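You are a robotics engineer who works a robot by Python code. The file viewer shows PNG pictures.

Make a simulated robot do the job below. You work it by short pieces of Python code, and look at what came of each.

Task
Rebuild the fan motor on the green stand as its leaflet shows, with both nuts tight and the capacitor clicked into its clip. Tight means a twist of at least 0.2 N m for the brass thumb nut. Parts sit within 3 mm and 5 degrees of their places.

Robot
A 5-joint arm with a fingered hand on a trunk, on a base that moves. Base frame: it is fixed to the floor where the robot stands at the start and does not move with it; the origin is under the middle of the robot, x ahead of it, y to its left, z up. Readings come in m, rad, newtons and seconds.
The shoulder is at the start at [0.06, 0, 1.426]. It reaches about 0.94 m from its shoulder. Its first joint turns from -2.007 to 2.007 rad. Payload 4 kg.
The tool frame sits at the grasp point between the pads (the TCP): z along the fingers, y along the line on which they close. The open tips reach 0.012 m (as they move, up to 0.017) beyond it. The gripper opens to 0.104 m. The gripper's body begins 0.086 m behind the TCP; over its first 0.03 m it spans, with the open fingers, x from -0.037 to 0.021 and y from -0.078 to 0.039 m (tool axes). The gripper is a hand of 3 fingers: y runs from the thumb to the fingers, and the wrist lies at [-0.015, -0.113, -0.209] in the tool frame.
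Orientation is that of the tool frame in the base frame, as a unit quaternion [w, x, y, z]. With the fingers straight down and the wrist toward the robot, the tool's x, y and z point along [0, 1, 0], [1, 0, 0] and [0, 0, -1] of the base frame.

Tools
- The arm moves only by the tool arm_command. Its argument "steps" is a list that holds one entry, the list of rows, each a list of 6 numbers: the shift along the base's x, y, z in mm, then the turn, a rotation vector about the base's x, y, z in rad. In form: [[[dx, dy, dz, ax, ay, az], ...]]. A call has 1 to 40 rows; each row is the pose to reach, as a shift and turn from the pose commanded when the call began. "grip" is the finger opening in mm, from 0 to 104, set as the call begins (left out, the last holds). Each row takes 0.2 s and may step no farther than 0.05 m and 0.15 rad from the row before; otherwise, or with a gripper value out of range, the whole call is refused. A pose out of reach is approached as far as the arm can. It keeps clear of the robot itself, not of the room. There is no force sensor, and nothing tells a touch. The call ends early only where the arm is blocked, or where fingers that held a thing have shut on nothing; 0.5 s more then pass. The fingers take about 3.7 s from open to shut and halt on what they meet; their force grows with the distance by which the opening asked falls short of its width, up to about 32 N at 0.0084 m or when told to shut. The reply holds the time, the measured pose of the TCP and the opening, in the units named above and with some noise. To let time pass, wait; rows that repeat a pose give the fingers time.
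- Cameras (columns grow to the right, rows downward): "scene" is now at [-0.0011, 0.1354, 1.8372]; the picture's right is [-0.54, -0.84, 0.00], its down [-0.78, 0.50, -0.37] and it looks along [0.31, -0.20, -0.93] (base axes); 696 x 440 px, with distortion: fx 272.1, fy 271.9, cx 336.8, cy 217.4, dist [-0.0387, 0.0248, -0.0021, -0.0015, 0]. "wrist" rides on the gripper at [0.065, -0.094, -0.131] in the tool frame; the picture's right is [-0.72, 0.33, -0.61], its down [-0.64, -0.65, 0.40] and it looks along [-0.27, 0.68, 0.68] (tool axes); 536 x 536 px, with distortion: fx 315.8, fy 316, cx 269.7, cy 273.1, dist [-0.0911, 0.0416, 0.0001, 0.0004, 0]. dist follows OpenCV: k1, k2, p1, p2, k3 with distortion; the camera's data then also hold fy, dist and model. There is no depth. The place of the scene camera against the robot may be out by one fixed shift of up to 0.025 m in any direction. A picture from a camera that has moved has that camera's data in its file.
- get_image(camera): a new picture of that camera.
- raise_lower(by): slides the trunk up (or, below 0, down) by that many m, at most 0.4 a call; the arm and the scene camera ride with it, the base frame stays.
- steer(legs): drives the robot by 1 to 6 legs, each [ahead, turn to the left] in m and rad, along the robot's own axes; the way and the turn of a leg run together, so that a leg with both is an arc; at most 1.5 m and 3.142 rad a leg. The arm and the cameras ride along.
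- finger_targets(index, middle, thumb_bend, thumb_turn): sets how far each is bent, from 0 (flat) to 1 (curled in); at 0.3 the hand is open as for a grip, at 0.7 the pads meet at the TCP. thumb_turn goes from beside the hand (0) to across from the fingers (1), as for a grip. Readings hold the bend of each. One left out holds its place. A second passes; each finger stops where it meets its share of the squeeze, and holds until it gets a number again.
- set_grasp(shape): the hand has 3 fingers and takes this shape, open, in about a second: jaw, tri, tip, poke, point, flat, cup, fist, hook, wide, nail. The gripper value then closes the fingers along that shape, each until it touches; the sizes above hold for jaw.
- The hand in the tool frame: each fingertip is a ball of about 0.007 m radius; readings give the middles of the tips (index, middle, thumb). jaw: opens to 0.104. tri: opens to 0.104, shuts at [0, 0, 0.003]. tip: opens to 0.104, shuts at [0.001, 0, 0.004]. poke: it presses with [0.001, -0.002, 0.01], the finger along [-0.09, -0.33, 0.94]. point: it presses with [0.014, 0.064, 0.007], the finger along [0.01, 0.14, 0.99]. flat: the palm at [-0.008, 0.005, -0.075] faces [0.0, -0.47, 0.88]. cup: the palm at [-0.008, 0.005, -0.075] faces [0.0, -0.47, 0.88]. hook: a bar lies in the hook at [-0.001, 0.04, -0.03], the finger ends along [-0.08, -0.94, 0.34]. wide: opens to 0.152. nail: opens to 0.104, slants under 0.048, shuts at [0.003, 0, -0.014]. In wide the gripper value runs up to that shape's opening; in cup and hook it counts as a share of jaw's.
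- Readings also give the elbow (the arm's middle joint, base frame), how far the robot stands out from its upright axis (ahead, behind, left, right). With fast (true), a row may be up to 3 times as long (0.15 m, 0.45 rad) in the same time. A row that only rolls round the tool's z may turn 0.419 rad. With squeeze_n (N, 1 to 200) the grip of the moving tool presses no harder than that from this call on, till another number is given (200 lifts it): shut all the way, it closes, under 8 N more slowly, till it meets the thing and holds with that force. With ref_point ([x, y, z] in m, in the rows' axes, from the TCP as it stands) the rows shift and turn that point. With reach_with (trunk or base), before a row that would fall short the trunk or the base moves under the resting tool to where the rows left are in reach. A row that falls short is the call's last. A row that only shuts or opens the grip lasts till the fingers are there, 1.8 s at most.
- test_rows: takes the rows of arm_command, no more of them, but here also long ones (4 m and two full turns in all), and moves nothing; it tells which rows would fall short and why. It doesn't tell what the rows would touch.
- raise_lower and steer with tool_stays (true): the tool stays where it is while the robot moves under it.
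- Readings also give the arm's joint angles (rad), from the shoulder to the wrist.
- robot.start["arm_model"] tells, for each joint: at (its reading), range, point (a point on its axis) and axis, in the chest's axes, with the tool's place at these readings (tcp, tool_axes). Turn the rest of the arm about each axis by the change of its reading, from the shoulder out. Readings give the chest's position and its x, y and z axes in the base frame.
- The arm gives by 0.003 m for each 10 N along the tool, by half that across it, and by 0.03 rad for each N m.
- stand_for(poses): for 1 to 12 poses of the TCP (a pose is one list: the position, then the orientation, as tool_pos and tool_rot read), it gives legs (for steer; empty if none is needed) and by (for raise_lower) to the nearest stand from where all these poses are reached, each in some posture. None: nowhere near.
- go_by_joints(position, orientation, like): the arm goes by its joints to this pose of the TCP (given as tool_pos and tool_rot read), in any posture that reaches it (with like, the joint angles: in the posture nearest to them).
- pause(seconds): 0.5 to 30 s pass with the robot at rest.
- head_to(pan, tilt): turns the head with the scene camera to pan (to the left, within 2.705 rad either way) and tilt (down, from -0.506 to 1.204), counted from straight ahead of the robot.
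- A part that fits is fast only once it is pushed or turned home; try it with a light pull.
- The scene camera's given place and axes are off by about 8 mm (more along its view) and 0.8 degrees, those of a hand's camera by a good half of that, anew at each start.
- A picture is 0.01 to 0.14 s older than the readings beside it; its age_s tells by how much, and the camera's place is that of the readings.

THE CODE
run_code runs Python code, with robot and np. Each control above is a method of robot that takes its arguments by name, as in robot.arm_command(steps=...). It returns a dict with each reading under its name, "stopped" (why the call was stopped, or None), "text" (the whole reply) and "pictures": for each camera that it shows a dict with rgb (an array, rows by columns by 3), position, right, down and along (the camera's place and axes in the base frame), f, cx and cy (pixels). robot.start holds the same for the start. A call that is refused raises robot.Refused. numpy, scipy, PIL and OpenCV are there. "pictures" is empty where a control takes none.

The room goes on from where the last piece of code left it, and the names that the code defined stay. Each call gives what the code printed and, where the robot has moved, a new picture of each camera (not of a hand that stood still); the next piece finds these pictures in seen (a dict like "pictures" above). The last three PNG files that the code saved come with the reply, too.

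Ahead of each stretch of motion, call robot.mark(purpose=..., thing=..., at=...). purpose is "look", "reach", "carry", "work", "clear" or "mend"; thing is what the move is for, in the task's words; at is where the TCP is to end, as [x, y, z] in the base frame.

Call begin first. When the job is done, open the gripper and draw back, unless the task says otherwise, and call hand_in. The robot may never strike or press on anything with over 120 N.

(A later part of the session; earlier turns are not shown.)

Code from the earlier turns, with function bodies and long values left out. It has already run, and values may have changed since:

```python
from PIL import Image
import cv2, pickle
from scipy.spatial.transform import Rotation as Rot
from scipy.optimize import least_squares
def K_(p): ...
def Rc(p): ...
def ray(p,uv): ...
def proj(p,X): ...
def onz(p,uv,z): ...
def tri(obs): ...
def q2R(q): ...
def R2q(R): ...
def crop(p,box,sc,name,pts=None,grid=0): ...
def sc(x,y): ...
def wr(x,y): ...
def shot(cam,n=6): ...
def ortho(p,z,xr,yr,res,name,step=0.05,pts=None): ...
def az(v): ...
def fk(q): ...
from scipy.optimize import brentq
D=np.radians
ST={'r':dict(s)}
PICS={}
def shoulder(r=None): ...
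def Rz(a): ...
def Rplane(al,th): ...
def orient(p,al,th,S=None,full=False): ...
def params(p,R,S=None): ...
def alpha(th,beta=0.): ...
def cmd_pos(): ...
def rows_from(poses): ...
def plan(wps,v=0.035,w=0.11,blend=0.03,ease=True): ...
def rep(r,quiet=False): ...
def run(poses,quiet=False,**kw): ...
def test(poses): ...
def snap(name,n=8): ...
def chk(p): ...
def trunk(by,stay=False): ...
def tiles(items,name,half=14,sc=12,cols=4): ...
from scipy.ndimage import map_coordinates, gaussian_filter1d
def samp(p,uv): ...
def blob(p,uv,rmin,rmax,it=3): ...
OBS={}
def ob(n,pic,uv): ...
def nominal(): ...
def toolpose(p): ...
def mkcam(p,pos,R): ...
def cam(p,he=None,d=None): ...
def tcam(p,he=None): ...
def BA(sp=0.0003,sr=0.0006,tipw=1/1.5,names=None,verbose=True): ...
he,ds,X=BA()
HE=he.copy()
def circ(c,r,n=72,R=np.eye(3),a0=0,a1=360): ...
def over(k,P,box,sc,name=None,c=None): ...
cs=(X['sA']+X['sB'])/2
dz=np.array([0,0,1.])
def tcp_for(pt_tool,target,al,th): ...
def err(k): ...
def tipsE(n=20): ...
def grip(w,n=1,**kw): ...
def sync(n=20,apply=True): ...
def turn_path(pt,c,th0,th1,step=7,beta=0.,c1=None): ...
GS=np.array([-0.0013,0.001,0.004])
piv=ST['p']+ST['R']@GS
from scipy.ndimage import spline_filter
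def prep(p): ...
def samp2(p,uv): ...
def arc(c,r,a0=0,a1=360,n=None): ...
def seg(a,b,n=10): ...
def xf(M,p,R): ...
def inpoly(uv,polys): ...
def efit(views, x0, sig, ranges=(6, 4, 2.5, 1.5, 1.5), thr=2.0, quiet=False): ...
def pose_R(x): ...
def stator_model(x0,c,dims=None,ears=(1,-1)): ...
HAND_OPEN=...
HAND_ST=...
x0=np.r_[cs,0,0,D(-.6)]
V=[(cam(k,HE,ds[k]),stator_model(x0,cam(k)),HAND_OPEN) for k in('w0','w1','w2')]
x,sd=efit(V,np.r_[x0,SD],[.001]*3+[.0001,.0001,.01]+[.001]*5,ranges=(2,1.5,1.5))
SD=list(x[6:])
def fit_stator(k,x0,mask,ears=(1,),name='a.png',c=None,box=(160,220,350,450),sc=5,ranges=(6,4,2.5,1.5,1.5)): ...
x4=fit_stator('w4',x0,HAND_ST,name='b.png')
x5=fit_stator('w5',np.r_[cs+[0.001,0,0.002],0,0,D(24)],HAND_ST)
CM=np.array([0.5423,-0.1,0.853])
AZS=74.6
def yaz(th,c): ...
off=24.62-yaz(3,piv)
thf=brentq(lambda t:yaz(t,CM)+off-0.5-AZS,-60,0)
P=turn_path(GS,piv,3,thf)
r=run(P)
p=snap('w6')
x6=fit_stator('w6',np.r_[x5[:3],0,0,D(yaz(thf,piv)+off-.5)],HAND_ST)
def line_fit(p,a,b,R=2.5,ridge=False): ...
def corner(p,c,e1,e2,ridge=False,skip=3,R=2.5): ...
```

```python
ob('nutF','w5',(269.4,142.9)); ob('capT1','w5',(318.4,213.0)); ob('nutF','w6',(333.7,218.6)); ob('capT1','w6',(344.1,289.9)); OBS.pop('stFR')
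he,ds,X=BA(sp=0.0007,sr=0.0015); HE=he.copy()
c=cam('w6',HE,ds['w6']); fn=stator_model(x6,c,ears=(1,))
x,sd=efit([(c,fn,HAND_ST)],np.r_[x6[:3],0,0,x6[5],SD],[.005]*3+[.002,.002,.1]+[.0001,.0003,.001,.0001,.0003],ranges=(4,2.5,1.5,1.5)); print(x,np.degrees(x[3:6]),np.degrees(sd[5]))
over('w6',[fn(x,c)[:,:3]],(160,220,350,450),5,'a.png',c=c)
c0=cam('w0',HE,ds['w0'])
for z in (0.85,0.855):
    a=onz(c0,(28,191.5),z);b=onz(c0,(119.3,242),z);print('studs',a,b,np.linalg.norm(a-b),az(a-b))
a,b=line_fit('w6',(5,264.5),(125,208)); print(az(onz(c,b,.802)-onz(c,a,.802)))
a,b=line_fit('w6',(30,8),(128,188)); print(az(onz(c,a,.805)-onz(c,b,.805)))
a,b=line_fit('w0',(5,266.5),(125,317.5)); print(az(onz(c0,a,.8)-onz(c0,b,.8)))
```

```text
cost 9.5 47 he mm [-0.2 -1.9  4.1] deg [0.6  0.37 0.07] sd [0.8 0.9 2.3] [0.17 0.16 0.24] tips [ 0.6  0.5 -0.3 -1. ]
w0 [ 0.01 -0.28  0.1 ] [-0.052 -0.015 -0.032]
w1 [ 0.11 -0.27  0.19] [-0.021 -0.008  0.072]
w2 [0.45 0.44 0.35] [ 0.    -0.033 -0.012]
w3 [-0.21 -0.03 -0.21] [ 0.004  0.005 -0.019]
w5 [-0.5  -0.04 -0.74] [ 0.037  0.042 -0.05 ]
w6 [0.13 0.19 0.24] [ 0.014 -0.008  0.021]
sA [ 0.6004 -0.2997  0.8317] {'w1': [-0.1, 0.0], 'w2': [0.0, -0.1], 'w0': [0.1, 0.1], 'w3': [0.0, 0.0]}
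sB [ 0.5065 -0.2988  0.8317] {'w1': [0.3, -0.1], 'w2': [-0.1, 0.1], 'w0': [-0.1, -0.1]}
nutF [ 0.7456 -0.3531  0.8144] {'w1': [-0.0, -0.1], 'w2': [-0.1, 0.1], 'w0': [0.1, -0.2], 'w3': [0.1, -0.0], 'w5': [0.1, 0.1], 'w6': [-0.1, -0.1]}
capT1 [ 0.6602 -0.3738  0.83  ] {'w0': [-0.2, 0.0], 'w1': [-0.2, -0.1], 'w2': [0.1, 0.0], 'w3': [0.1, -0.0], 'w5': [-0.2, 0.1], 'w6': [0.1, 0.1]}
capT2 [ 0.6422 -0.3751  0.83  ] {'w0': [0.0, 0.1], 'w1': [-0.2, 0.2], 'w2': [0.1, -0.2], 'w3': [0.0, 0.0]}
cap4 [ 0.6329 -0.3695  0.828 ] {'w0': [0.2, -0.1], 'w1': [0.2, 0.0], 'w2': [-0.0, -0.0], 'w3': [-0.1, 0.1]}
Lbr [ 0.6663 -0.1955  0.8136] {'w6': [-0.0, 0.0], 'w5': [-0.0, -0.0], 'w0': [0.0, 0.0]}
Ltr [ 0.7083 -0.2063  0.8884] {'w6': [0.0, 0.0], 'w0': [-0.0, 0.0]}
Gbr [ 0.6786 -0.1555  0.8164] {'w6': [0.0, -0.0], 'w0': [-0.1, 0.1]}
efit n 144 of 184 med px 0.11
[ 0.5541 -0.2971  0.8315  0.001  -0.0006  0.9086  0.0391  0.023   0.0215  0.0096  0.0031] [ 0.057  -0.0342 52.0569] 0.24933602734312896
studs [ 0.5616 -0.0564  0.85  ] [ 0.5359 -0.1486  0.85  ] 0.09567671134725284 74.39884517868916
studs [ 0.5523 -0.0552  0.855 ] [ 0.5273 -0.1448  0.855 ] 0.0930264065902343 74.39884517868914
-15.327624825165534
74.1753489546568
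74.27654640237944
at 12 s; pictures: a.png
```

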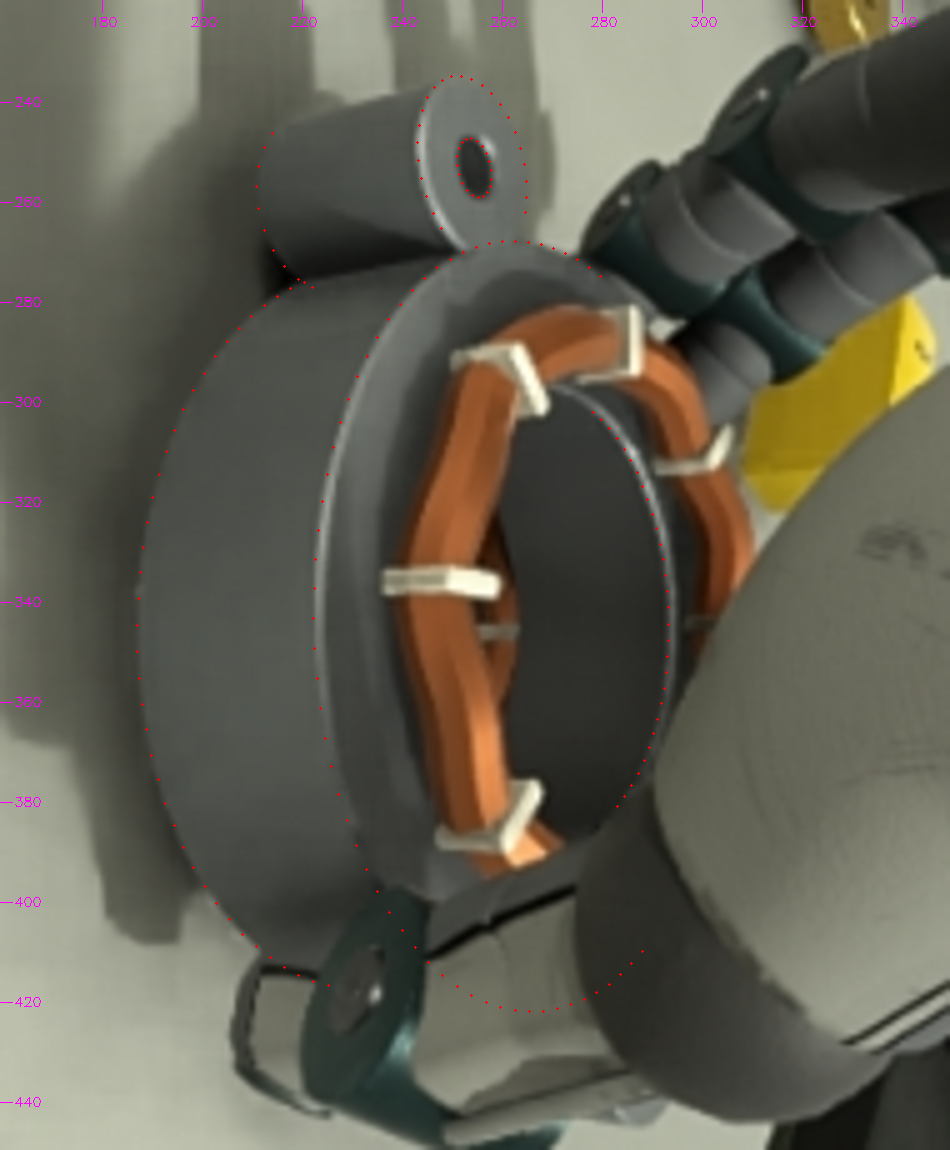

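```python
x6=x[:6].copy(); SD=[.039,.023,.0215,.0095,.0031]
def zat(c,uv,xy):
    d=ray(c,uv); t=((np.array(xy[:2])-c['position'][:2])@d[:2])/(d[:2]@d[:2]); return c['position']+t*d
a=onz(c0,(28,191.5),.8532);b=onz(c0,(119.3,242),.8532); print(a,b,zat(c0,(57.3,141),a),zat(c0,(149,201.5),b))
CM=(a+b)/2
P=turn_path(GS,piv,thf,thf-3.7,step=2); thf-=3.7
r=run(P,quiet=True)
r=grip(0,n=2,squeeze_n=30); print(r['fingertips'])
p=snap('w7'); err('w7')
x7=fit_stator('w7',x6+[0,0,0,0,0,D(2.6)],HAND_ST,name='b.png',ranges=(4,2,1,1))
robot.mark(purpose='carry',thing='stator',at=[0.543,-0.101,0.868])
r=run(plan([(ST['p']+[0,0,0.04],)],v=0.012)); print(r['fingertips'])
p=snap('w8'); err('w8')
x8=fit_stator('w8',x7+[0,0,0.04,0,0,0],HAND_ST,name='a.png',ranges=(4,2,1,1))
```

```text
[ 0.5557 -0.0556  0.8532] [ 0.5304 -0.1461  0.8532] [ 0.5557 -0.0557  0.9122] [ 0.5303 -0.1464  0.9114]
t 13.2 stop None pos [0.552, -0.2954, 0.8233] err mm [ 0.9  1.6 -1.7] rot err deg [ 0.1  -0.04 -0.08] w 0.0682 bend [0.41, 0.42, 0.46, 1.0] q [0.525, 1.267, 0.0, 1.684, 0.0, -0.565, -0.641] chest [0.0001, -0.0012, 1.2962]
   joints allow a turn about the tool's z of [0.0, 0.0]
[[0.0054, 0.0439, 0.0034], [-0.0105, 0.0441, 0.0039], [-0.0013, -0.0414, 0.0038]]
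w7 true-cmd mm [ 0.41  1.03 -0.2 ] deg [ 0.08 -0.07  0.02]
efit n 139 of 184 med px 0.19
w7 [ 0.5523 -0.2967  0.8322] [-0.56 -0.59 56.58] sd [0.15 0.13 0.15] [0.14 0.2  0.3 ]
t 15.2 stop None pos [0.551, -0.2967, 0.8652] err mm [-0.1  0.3  0.2] rot err deg [ 0.02 -0.08  0.1 ] w 0.064 bend [0.41, 0.42, 0.48, 0.99] q [0.527, 1.152, 0.0, 1.773, 0.0, -0.541, -0.642] chest [0.0007, -0.0013, 1.2962]
   joints allow a turn about the tool's z of [0.0, 0.0]
[[0.0054, 0.0439, 0.0034], [-0.0105, 0.0441, 0.0039], [0.0005, -0.04, 0.0031]]
w8 true-cmd mm [0.61 1.05 0.1 ] deg [ 0.08 -0.01 -0.03]
efit n 147 of 184 med px 0.21
w8 [ 0.5527 -0.2956  0.8714] [-2.2  -0.89 55.28] sd [0.13 0.11 0.13] [0.12 0.19 0.27]
at 15 s; pictures: scene, wrist, b.png, a.png
```

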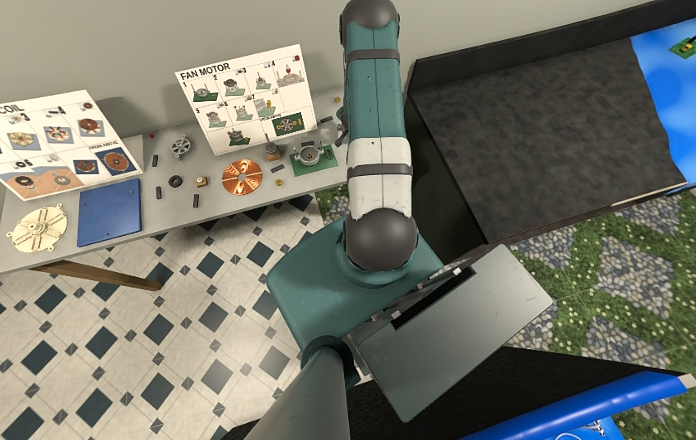

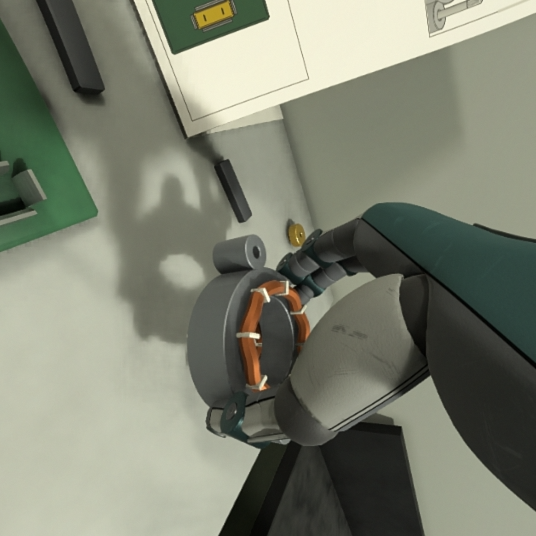

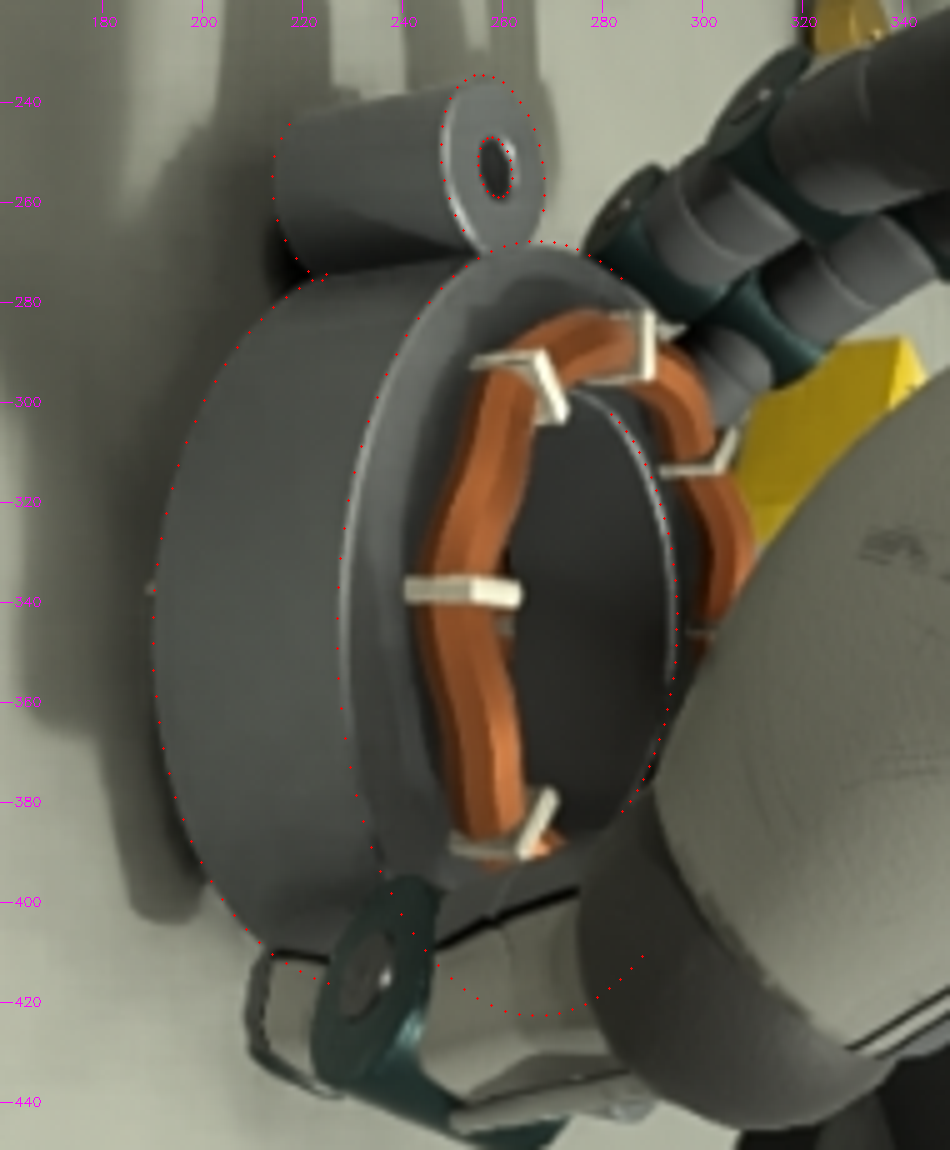

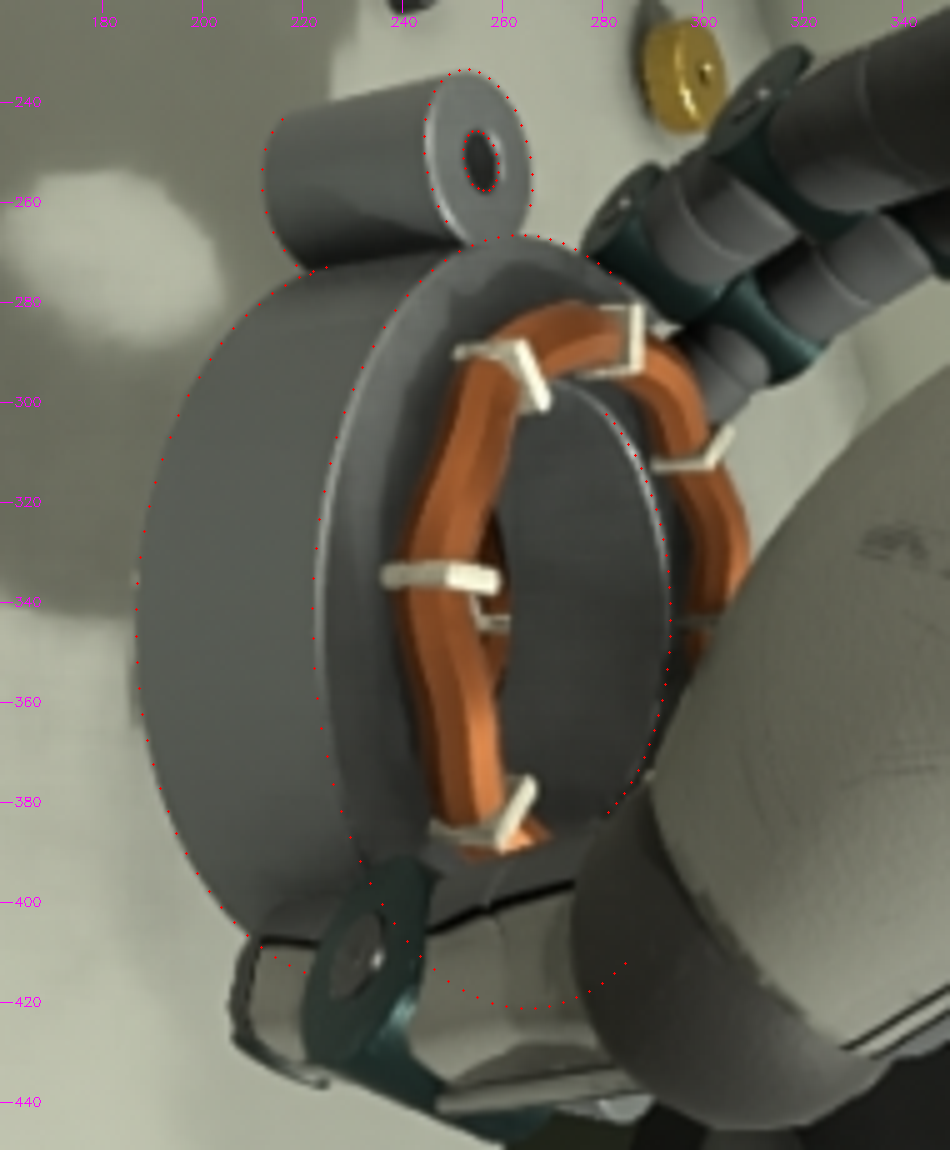

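```python
def inhand(k,x):
    a,R=toolpose(PICS[k]); return R.T@(x[:3]-a),R.T@pose_R(x)
ho,hR=inhand('w8',x8); al,th,_=params(ST['p'],ST['R'])
g=tcp_for(ho,[CM[0],CM[1],0.962],al,th); print(g)
r=run(plan([(np.r_[ST['p'][:2],g[2]+0.004],),(g,)],v=0.03,blend=0.05)); print(r['fingertips'])
p=snap('w9'); err('w9')
def predict(k,ho,hR):
    a,R=toolpose(PICS[k]); return R2x(a+R@ho,R@hR)
def R2x(p,R):
    u=R[:,2]; ax=np.cross([0,0,1],u); n=np.linalg.norm(ax); rv=ax/max(n,1e-12)*np.arctan2(n,u[2]); M=Rot.from_rotvec(-rv).as_matrix()@R
    return np.r_[p,rv[:2],np.arctan2(M[1,0],M[0,0])]
x9=fit_stator('w9',predict('w9',ho,hR),HAND_ST,name='a.png',ranges=(4,2,1,1))
crop(p,(0,0,536,536),2,'b.png',grid=50);
```

```text
[ 0.5423 -0.1014  0.9556]
t 18.3 stop None pos [0.5427, -0.1003, 0.9546] err mm [ 0.4  1.1 -1. ] rot err deg [-0.01 -0.16  0.07] w 0.0624 bend [0.41, 0.42, 0.5, 1.0] q [0.185, 0.827, 0.0, 2.185, 0.0, -0.627, -0.642] chest [0.0007, -0.0011, 1.2962]
   joints allow a turn about the tool's z of [0.0, 0.0]
[[0.0054, 0.0439, 0.0034], [-0.0105, 0.0441, 0.0039], [-0.0006, -0.041, 0.0025]]
w9 true-cmd mm [ 1.42  1.72 -0.38] deg [ 0.14 -0.06  0.14]
efit n 142 of 184 med px 0.18
w9 [ 0.5444 -0.0994  0.962 ] [-1.95 -1.37 76.17] sd [0.16 0.08 0.13] [0.17 0.17 0.28]
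at 18 s; pictures: scene, wrist, a.png, b.png
```

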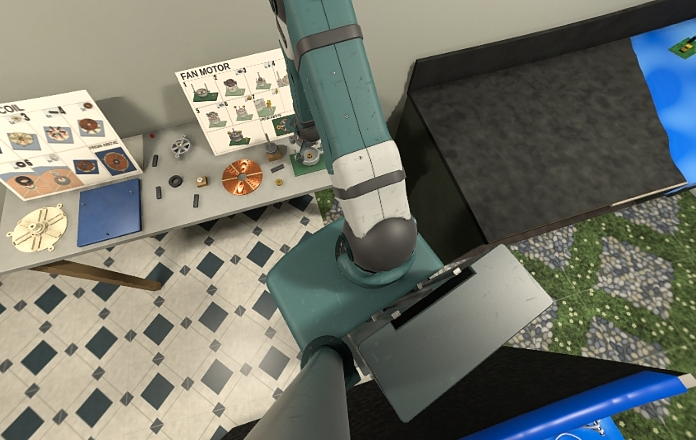

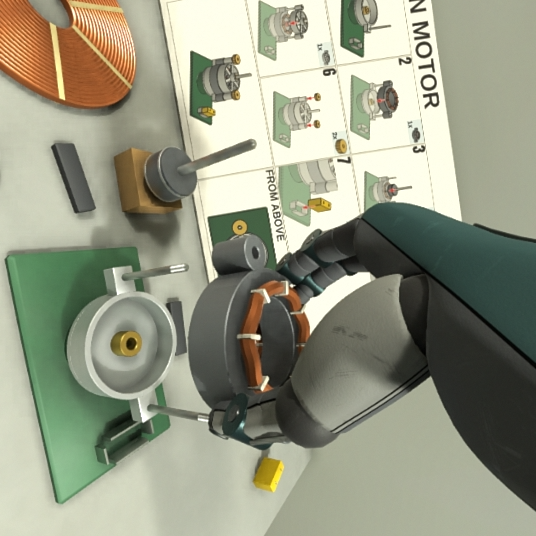

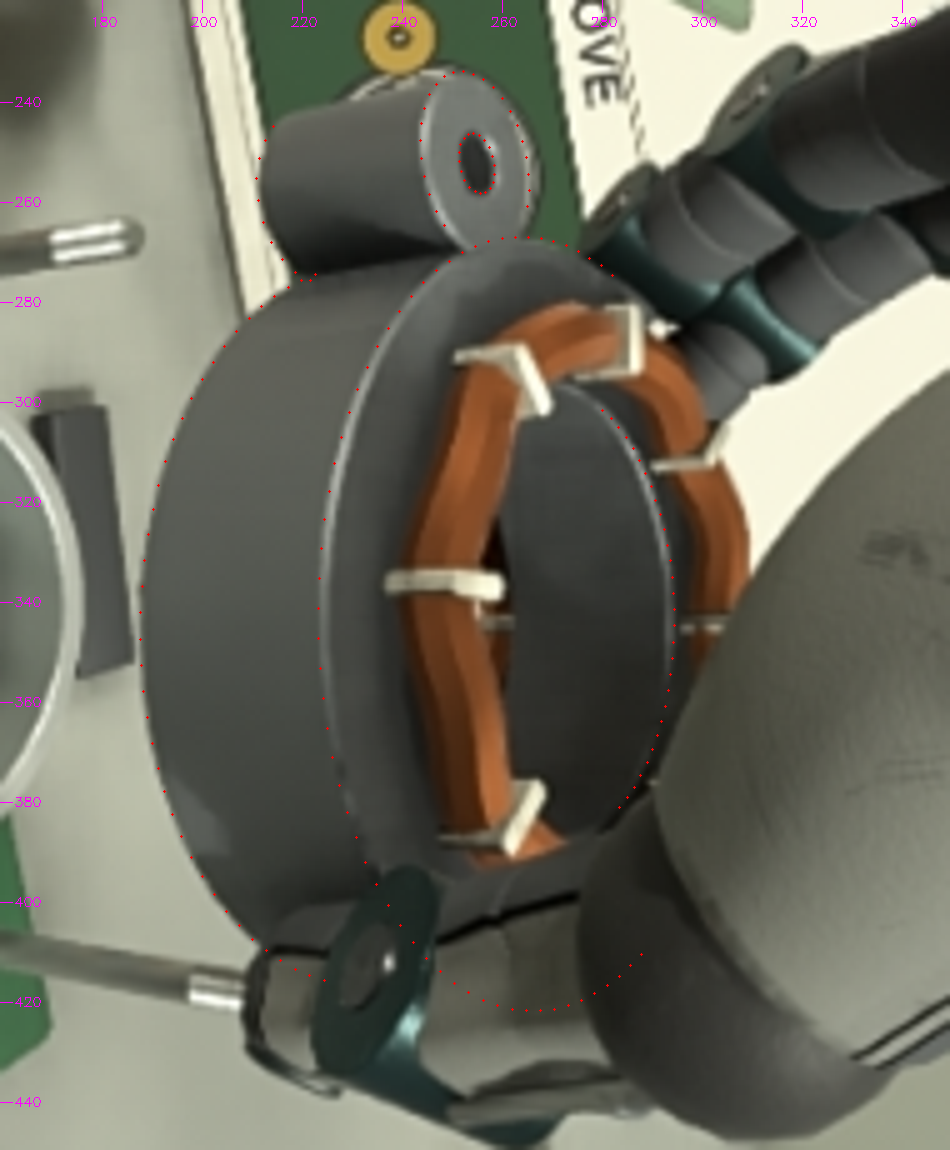

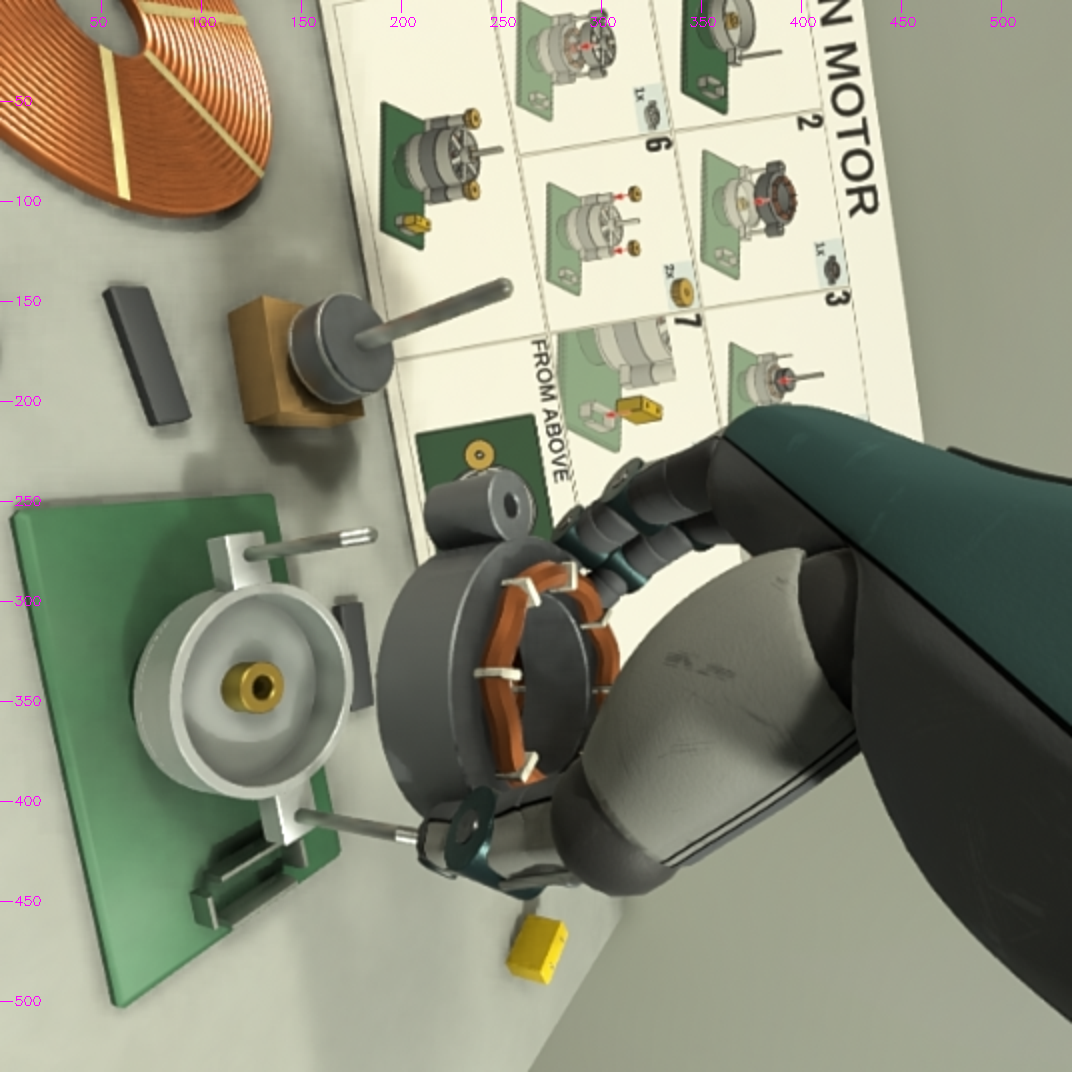

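```python
p=PICS['w9']
Image.fromarray(np.rot90(crop(p,(170,0,440,240),5,None))).save('b.png')
def cyl_sil(c0,c1,r,cpos,n=12):
    c0=np.array(c0,float);c1=np.array(c1,float); a=(c1-c0)/np.linalg.norm(c1-c0); v=cpos-c0; v=v-a*(v@a); d=np.linalg.norm(v); v/=d; w=np.cross(a,v); k=r/d
    return np.vstack([seg(c0+r*(k*v+sg*np.sqrt(1-k*k)*w),c1+r*(k*v+sg*np.sqrt(1-k*k)*w),n) for sg in(1,-1)])
HD=[.039,.035,.022,.0025,.008,-.003,.047]
def housing_model(x0,c,parts=('rim','bottom','studs','brg'),hs=(.006,.044)):
    a=az(pose_R(x0).T@(c['position']-x0[:3]))
    def fn(x,c_):
        Ro,Ri,H,Rs_,Rbr,zb,L=HD if len(x)<7 else x[6:13]; cl=pose_R(x).T@(c_['position']-x[:3]); M=[]
        if 'rim' in parts: M+=[arc([0,0,0],Ro,a+95,a+265,50),arc([0,0,0],Ri,a-70,a+70,30)]
        if 'bottom' in parts: M+=[arc([0,0,-H],Ro,a-70,a+70,40)]
        if 'studs' in parts: M+=[cyl_sil([L*e,0,hs[0]],[L*e,0,hs[1]],Rs_,cl,16) for e in(1,-1)]
        if 'brg' in parts: M+=[arc([0,0,zb],Rbr,a+90,a+270,14)]
        return xf(np.vstack(M),x[:3],pose_R(x))
    return fn
xh=np.r_[CM,0,0,D(74.4)]; c9=cam('w9')
xh9,sd=efit([(c9,housing_model(xh,c9),HAND_ST)],np.r_[xh,HD],[.003]*3+[.002,.002,.02]+[.001,.001,.002,.0003,.001,.003,.0001]); print(xh9,np.degrees(xh9[3:6]))
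xh0,sd=efit([(c0,housing_model(xh,c0),[])],np.r_[xh,xh9[6:]],[.003]*3+[.002,.002,.02]+[.0002,.001,.002,.0003,.001,.003,.0001]); print(xh0,np.degrees(xh0[3:6]))
over('w9',[housing_model(xh,c9)(xh9,c9)[:,:3]],(55,250,225,440),6,'a.png',c=c9)
over('w0',[housing_model(xh,c0)(xh0,c0)[:,:3]],(10,130,160,270),7,'c.png',c=c0);
```

```text
efit n 195 of 198 med px 0.1
[ 0.5423 -0.0998  0.8521  0.0017 -0.0004  1.2925  0.0371  0.0332  0.0218  0.0025  0.0093 -0.0065  0.047 ] [ 0.0992 -0.0208 74.0575]
efit n 195 of 198 med px 0.12
[ 0.5421 -0.1005  0.8527  0.0018  0.0016  1.2961  0.0334  0.0323  0.0243  0.0024  0.0092 -0.0087  0.047 ] [ 0.1039  0.0894 74.2623]
at 18 s; pictures: b.png, a.png, c.png
```

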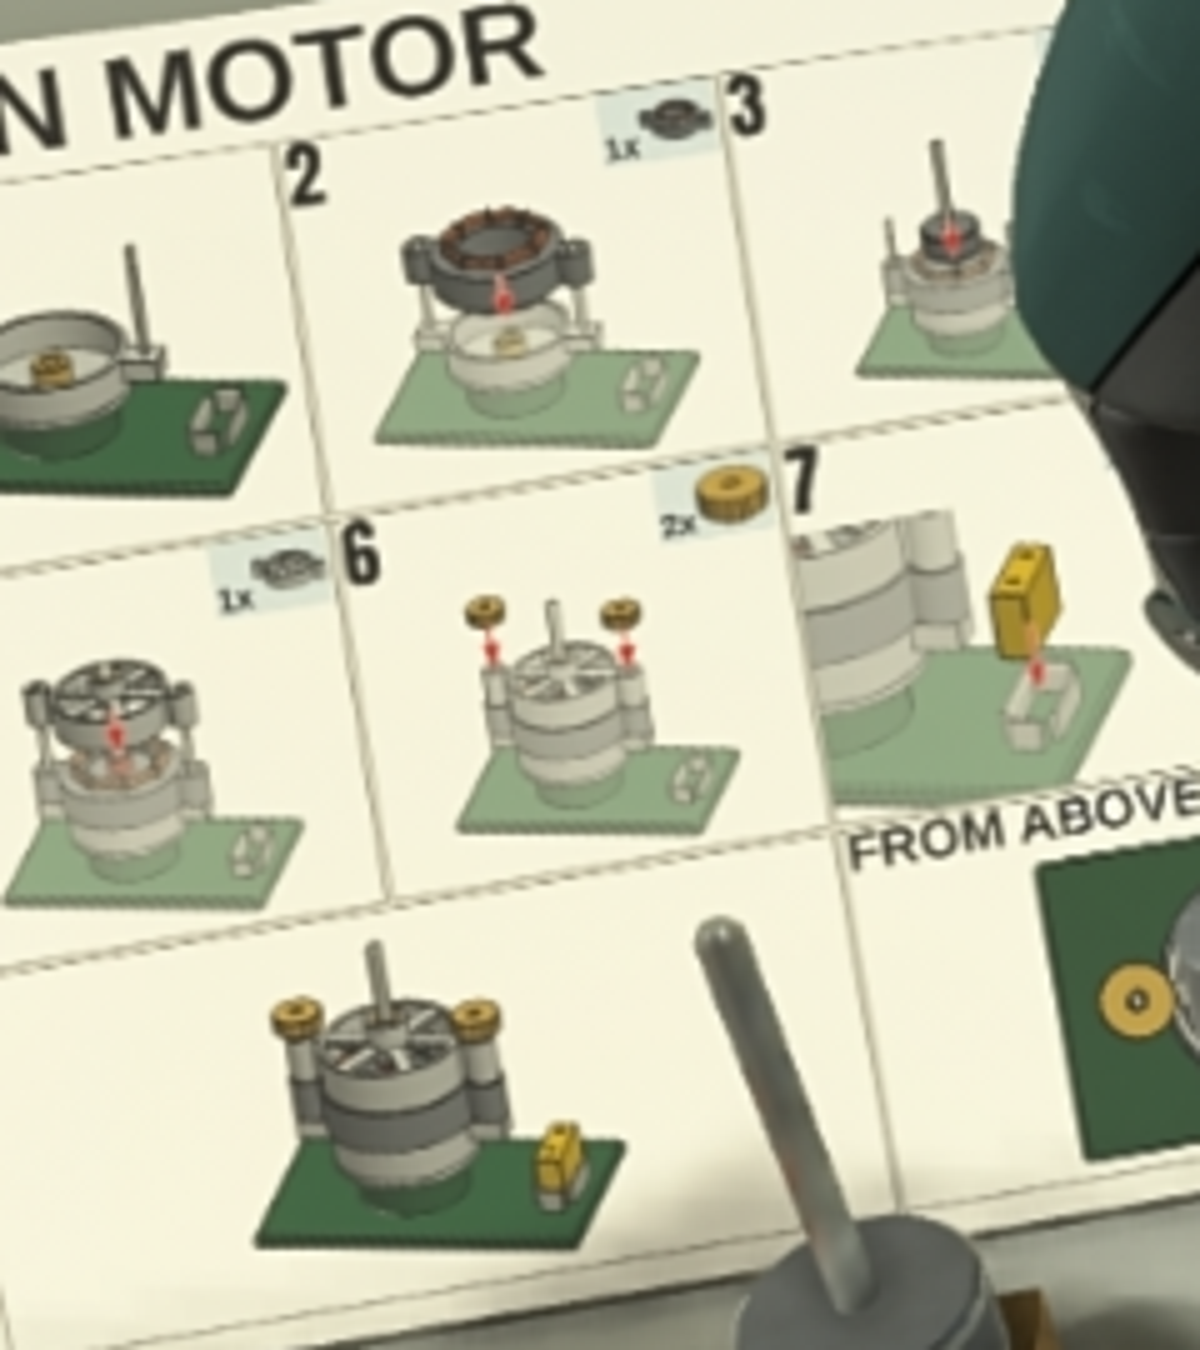

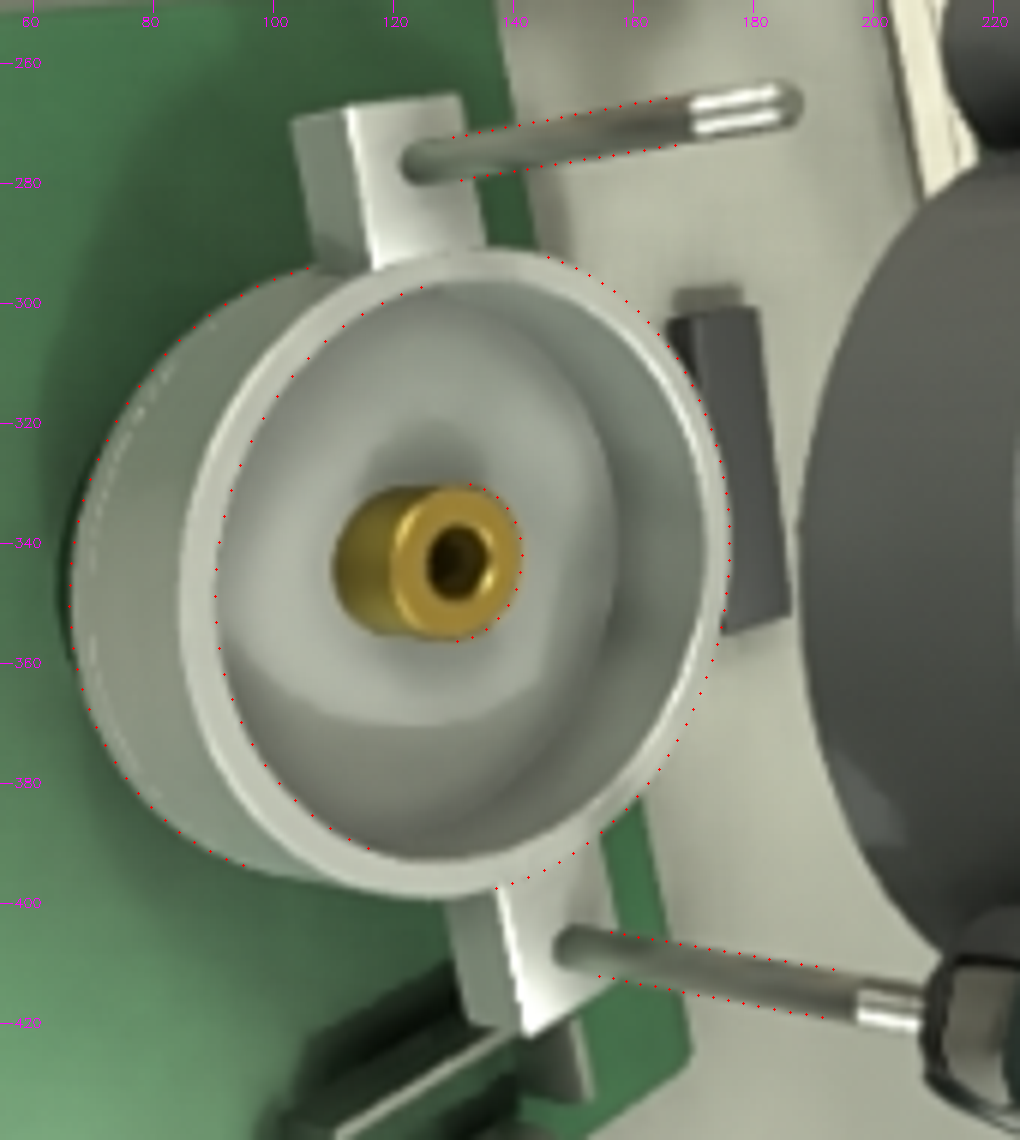

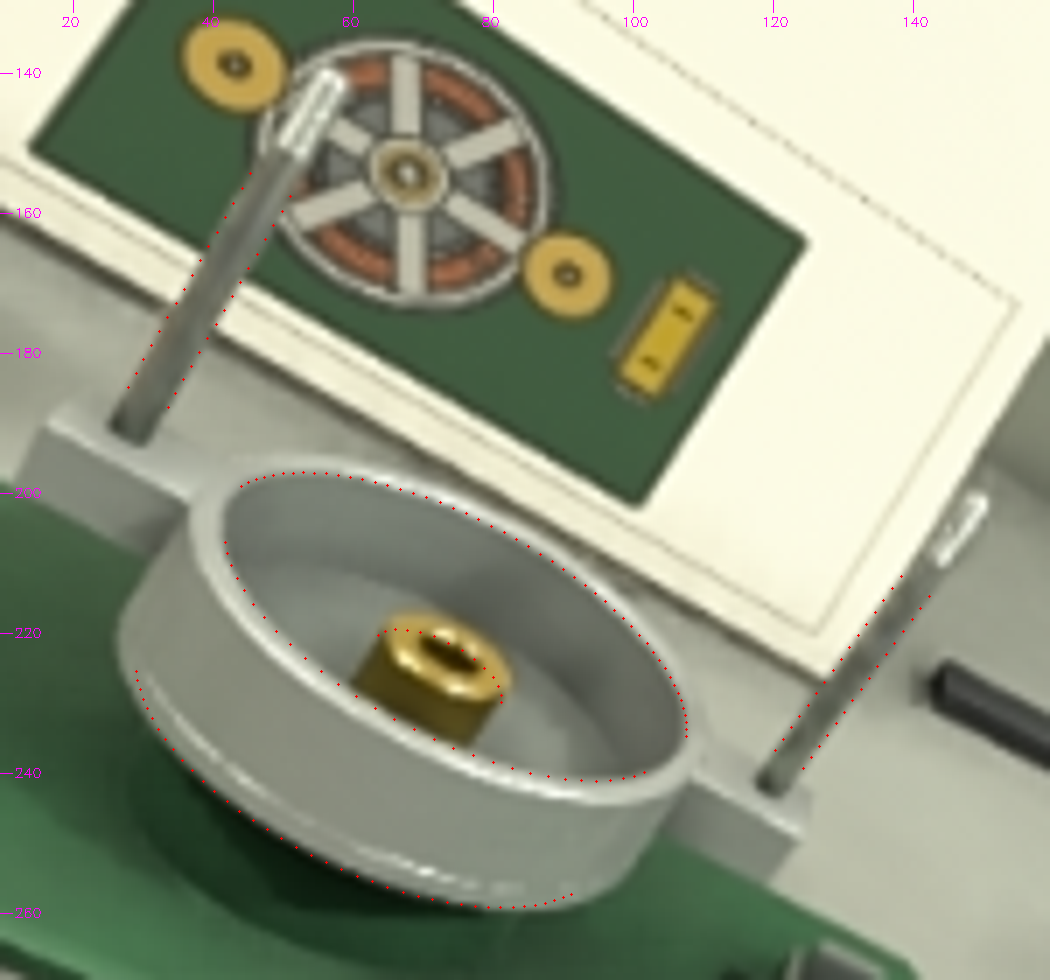

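```python
HD=[.037,.033,.0218,.0025,.0093,-.0065,.047]
# stator model with silhouettes and ties
TD=[22.5,.0245,.0325,.008,.0012]
def stator2(x0,c,ears=(1,),ties=True):
    cl0=pose_R(x0).T@(c['position']-x0[:3]); a=az(cl0)
    def fn(x,c_,dims=None):
        d=dims if dims is not None else SD2
        Ro,Rb,H,Re,Rh,ta,r0,r1,th_,tw=d; cl=pose_R(x).T@(c_['position']-x[:3])
        M=[arc([0,0,-H],Ro,a-75,a+75,50),arc([0,0,0],Ro,a-125,a-85,14),arc([0,0,-.0005],Ro,a-70,a+70,20),arc([0,0,-.0005],Rb,a+130,a+230,14)]
        for e in ears:
            ce=np.array([.047*e,0,0]); b=90-90*e; ae=az(cl0-ce)
            M+=[arc(ce,Re,ae+120,ae+275,16),arc(ce,Rh,n=16),arc(ce-[0,0,H],Re,ae-75,ae+30,12),cyl_sil(ce-[0,0,H-.002],ce-[0,0,.002],Re,cl,10)]
        if ties:
            for k in range(8):
                u=np.array([np.cos(D(ta+45*k)),np.sin(D(ta+45*k)),0]); w=np.cross(dz,u); u0=np.array([np.cos(D(22.5+45*k)),np.sin(D(22.5+45*k)),0]); side=np.cross(dz,u0)@cl0
                sg=-np.sign(side)
                M.append(seg(u*(r0+.001)+sg*tw*w+th_*dz,u*(r1-.001)+sg*tw*w+th_*dz,6))
        return xf(np.vstack(M),x[:3],pose_R(x))
    return fn
SD2=np.array([.039,.023,.0215,.0095,.0031]+TD)
ks=['w2','w4','w5','w6']; xs=[np.r_[cs,0,0,D(-.56)],x4.copy(),x5.copy(),x6.copy()]; cams_=[cam(k) for k in ks]; mks=[HAND_OPEN,HAND_ST,HAND_ST,HAND_ST]
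for i in range(4):
    xs[i][3:5]=0; xs[i],_=efit([(cams_[i],stator_model(xs[i],cams_[i],ears=(1,-1) if i==0 else (1,)),mks[i])],xs[i],[.003]*3+[.002,.002,.03],ranges=(4,2,1.5),quiet=True)
V=[]
for i in range(4):
    f_=stator2(xs[i],cams_[i],ears=(1,-1) if i==0 else (1,)); V.append((cams_[i],(lambda x,c,f_=f_,i=i:f_(x[6*i:6*i+6],c,x[24:])),mks[i]))
xx,sd=efit(V,np.r_[np.concatenate(xs),SD2],([.003]*3+[.001,.001,.03])*4+[.0002,.0005,.001,.0003,.0003,1,.0001,.0001,.002,.0005],ranges=(2,1.5,1.2,1))
print(xx[:24].reshape(4,6)*[1,1,1,57.3,57.3,57.3],xx[24:]); SD2=xx[24:]
Image.fromarray(np.hstack([over(ks[i],[V[i][1](xx,cams_[i])[:,:3]],(175,230,325,420),5,c=cams_[i]) for i in (2,3)])).save('b.png')
def fit_st(k,x0,name='a.png',ranges=(2.5,1.5,1.2,1)):
    c=cam(k); fn=stator2(x0,c); x,sd=efit([(c,fn,HAND_ST)],x0,[.005]*3+[.1]*3,ranges=ranges)
    print(k,x[:3],np.degrees(x[3:]).round(2),'sd',(sd[:3]*1000).round(2),np.degrees(sd[3:]).round(2)); over(k,[fn(x,c)[:,:3]],(150,220,340,450),5,name,c=c); return x
x7=fit_st('w7',x7);x8=fit_st('w8',x8);x9=fit_st('w9',x9)
```

```text
efit n 634 of 904 med px 0.12
[[ 0.553  -0.3     0.8309  0.0263  0.0013 -0.6191]
 [ 0.5536 -0.2993  0.8323 -0.013   0.0207 -0.4616]
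 [ 0.555  -0.2989  0.8331 -0.0051 -0.0597 24.75  ]
 [ 0.5538 -0.2971  0.8318  0.0763 -0.0033 52.4352]] [ 0.0389  0.0231  0.0218  0.0092  0.0032 22.4098  0.0245  0.0325  0.0086  0.001 ]
efit n 147 of 210 med px 0.19
w7 [ 0.5527 -0.2971  0.8315] [ 0.04  0.21 55.81] sd [0.12 0.1  0.11] [0.12 0.14 0.16]
efit n 151 of 210 med px 0.11
w8 [ 0.553  -0.2959  0.8709] [-1.41 -0.43 55.19] sd [0.11 0.09 0.12] [0.12 0.13 0.14]
efit n 149 of 210 med px 0.26
w9 [ 0.5443 -0.0991  0.9625] [-2.08 -1.32 75.83] sd [0.15 0.07 0.14] [0.14 0.17 0.16]
at 18 s; pictures: b.png, a.png
```

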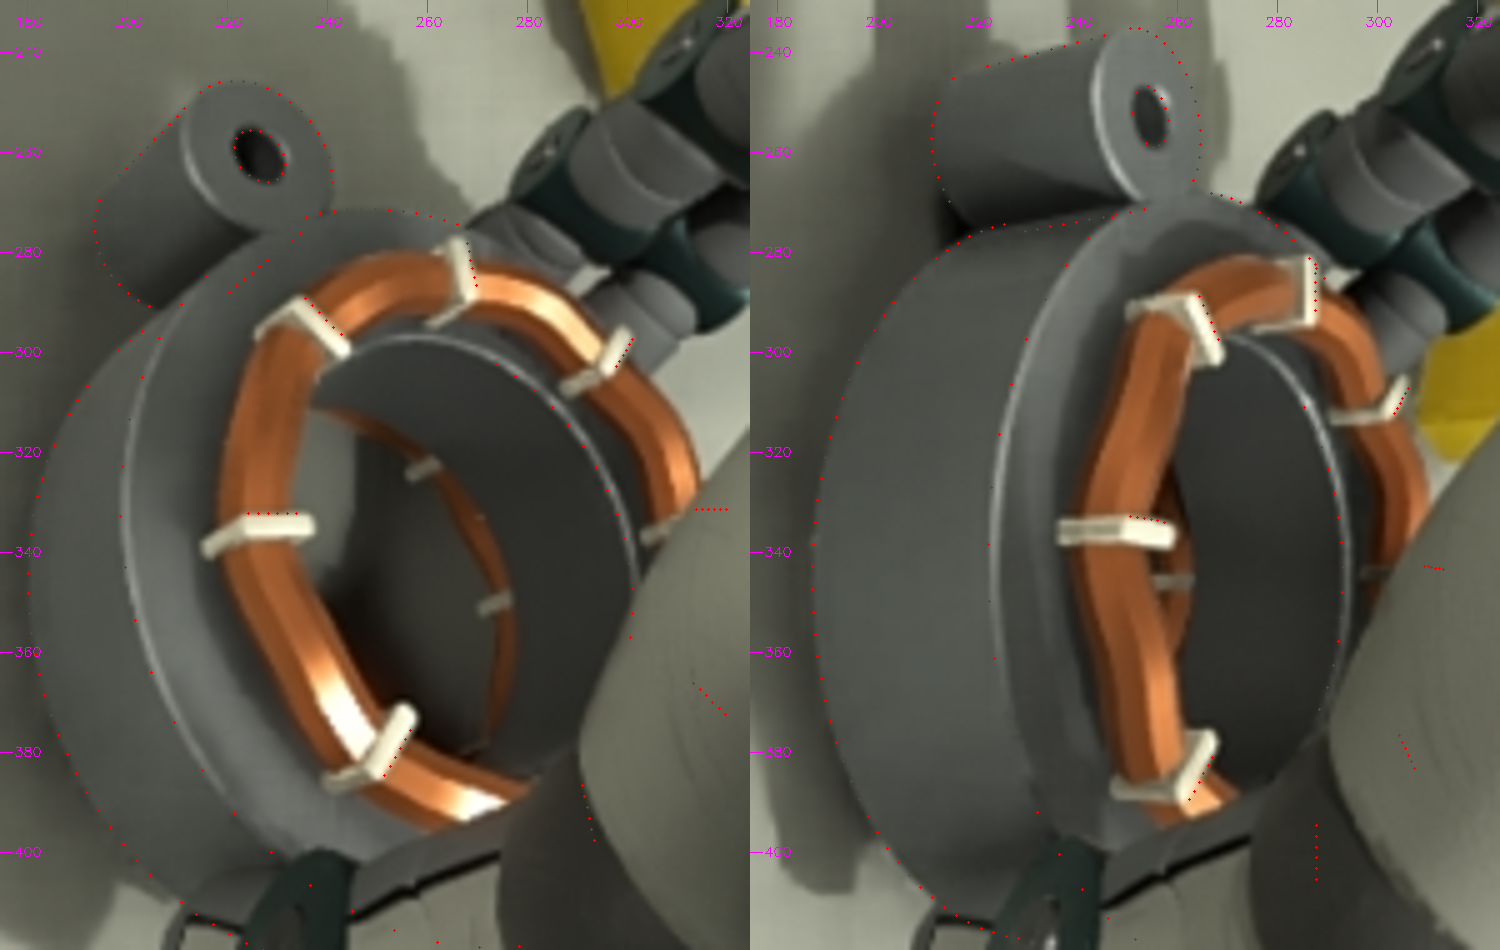

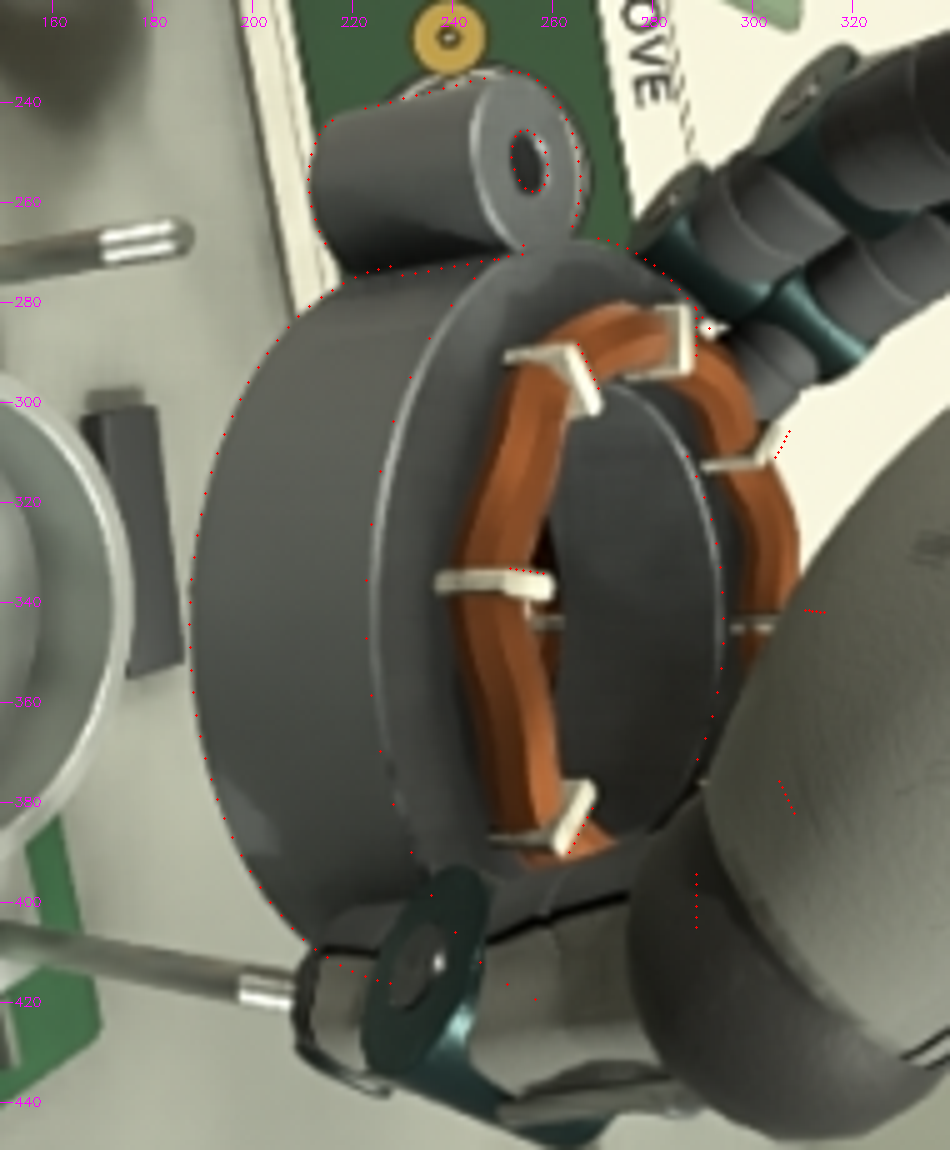

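```python
x9=fit_st('w9',predict('w9',*inhand('w8',x8)),ranges=(1.5,1.2,1,1),name=None)
def solve_place(ho,hR,pt,target,yaw=None,wy=3.,th0=None):
    al,th,_=params(ST['p'],ST['R']); tp=ho+hR@np.array(pt,float); th=th if th0 is None else th0
    def f(v):
        p=tcp_for(tp,target,*v); x=R2x(p,orient(p,*v)@hR)
        return np.r_[x[3:5],0 if yaw is None else wy*((x[5]-yaw+np.pi/2)%np.pi-np.pi/2)]
    o=least_squares(f,[al,th]); print('place: al,th',np.degrees(o.x).round(2),'left deg',np.degrees(o.fun/[1,1,wy]).round(2))
    return tcp_for(tp,target,*o.x),o.x[0],o.x[1]
ho,hR=inhand('w9',x9); a9,R9=toolpose(PICS['w9']); e9=a9-ST['p']
g,al,th=solve_place(ho,hR,[0,0,-.022],[xh9[0],xh9[1],0.917],xh9[5]); g=g-e9; print(g)
r=run(plan([(g,al,th)],v=0.012)); p=snap('w10'); err('w10')
x10=fit_st('w10',predict('w10',ho,hR),ranges=(1.5,1.2,1,1),name='b.png')
crop(p,(60,200,360,500),4,'a.png',grid=20);
```

```text
efit n 155 of 210 med px 0.2
w9 [ 0.545  -0.0994  0.9614] [-1.33 -0.46 75.97] sd [0.13 0.07 0.11] [0.13 0.13 0.15]
place: al,th [ 42.62 -34.48] left deg [ 0.21 -0.04  0.02]
[ 0.5394 -0.1017  0.9333]
t 19.3 stop None pos [0.539, -0.1015, 0.933] err mm [-0.4  0.2 -0.3] rot err deg [ 0.13 -0.14  0.12] w 0.0633 bend [0.41, 0.42, 0.5, 0.99] q [0.192, 0.887, 0.0, 2.161, 0.0, -0.653, -0.599] chest [0.0007, -0.0002, 1.2957]
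   joints allow a turn about the tool's z of [0.0, 0.0]
w10 true-cmd mm [1.29 0.53 0.85] deg [ 0.14 -0.09 -0.14]
efit n 143 of 210 med px 0.24
w10 [ 0.5412 -0.1005  0.9405] [ 0.48  0.5  72.58] sd [0.21 0.09 0.2 ] [0.12 0.24 0.16]
at 19 s; pictures: scene, wrist, b.png, a.png
```

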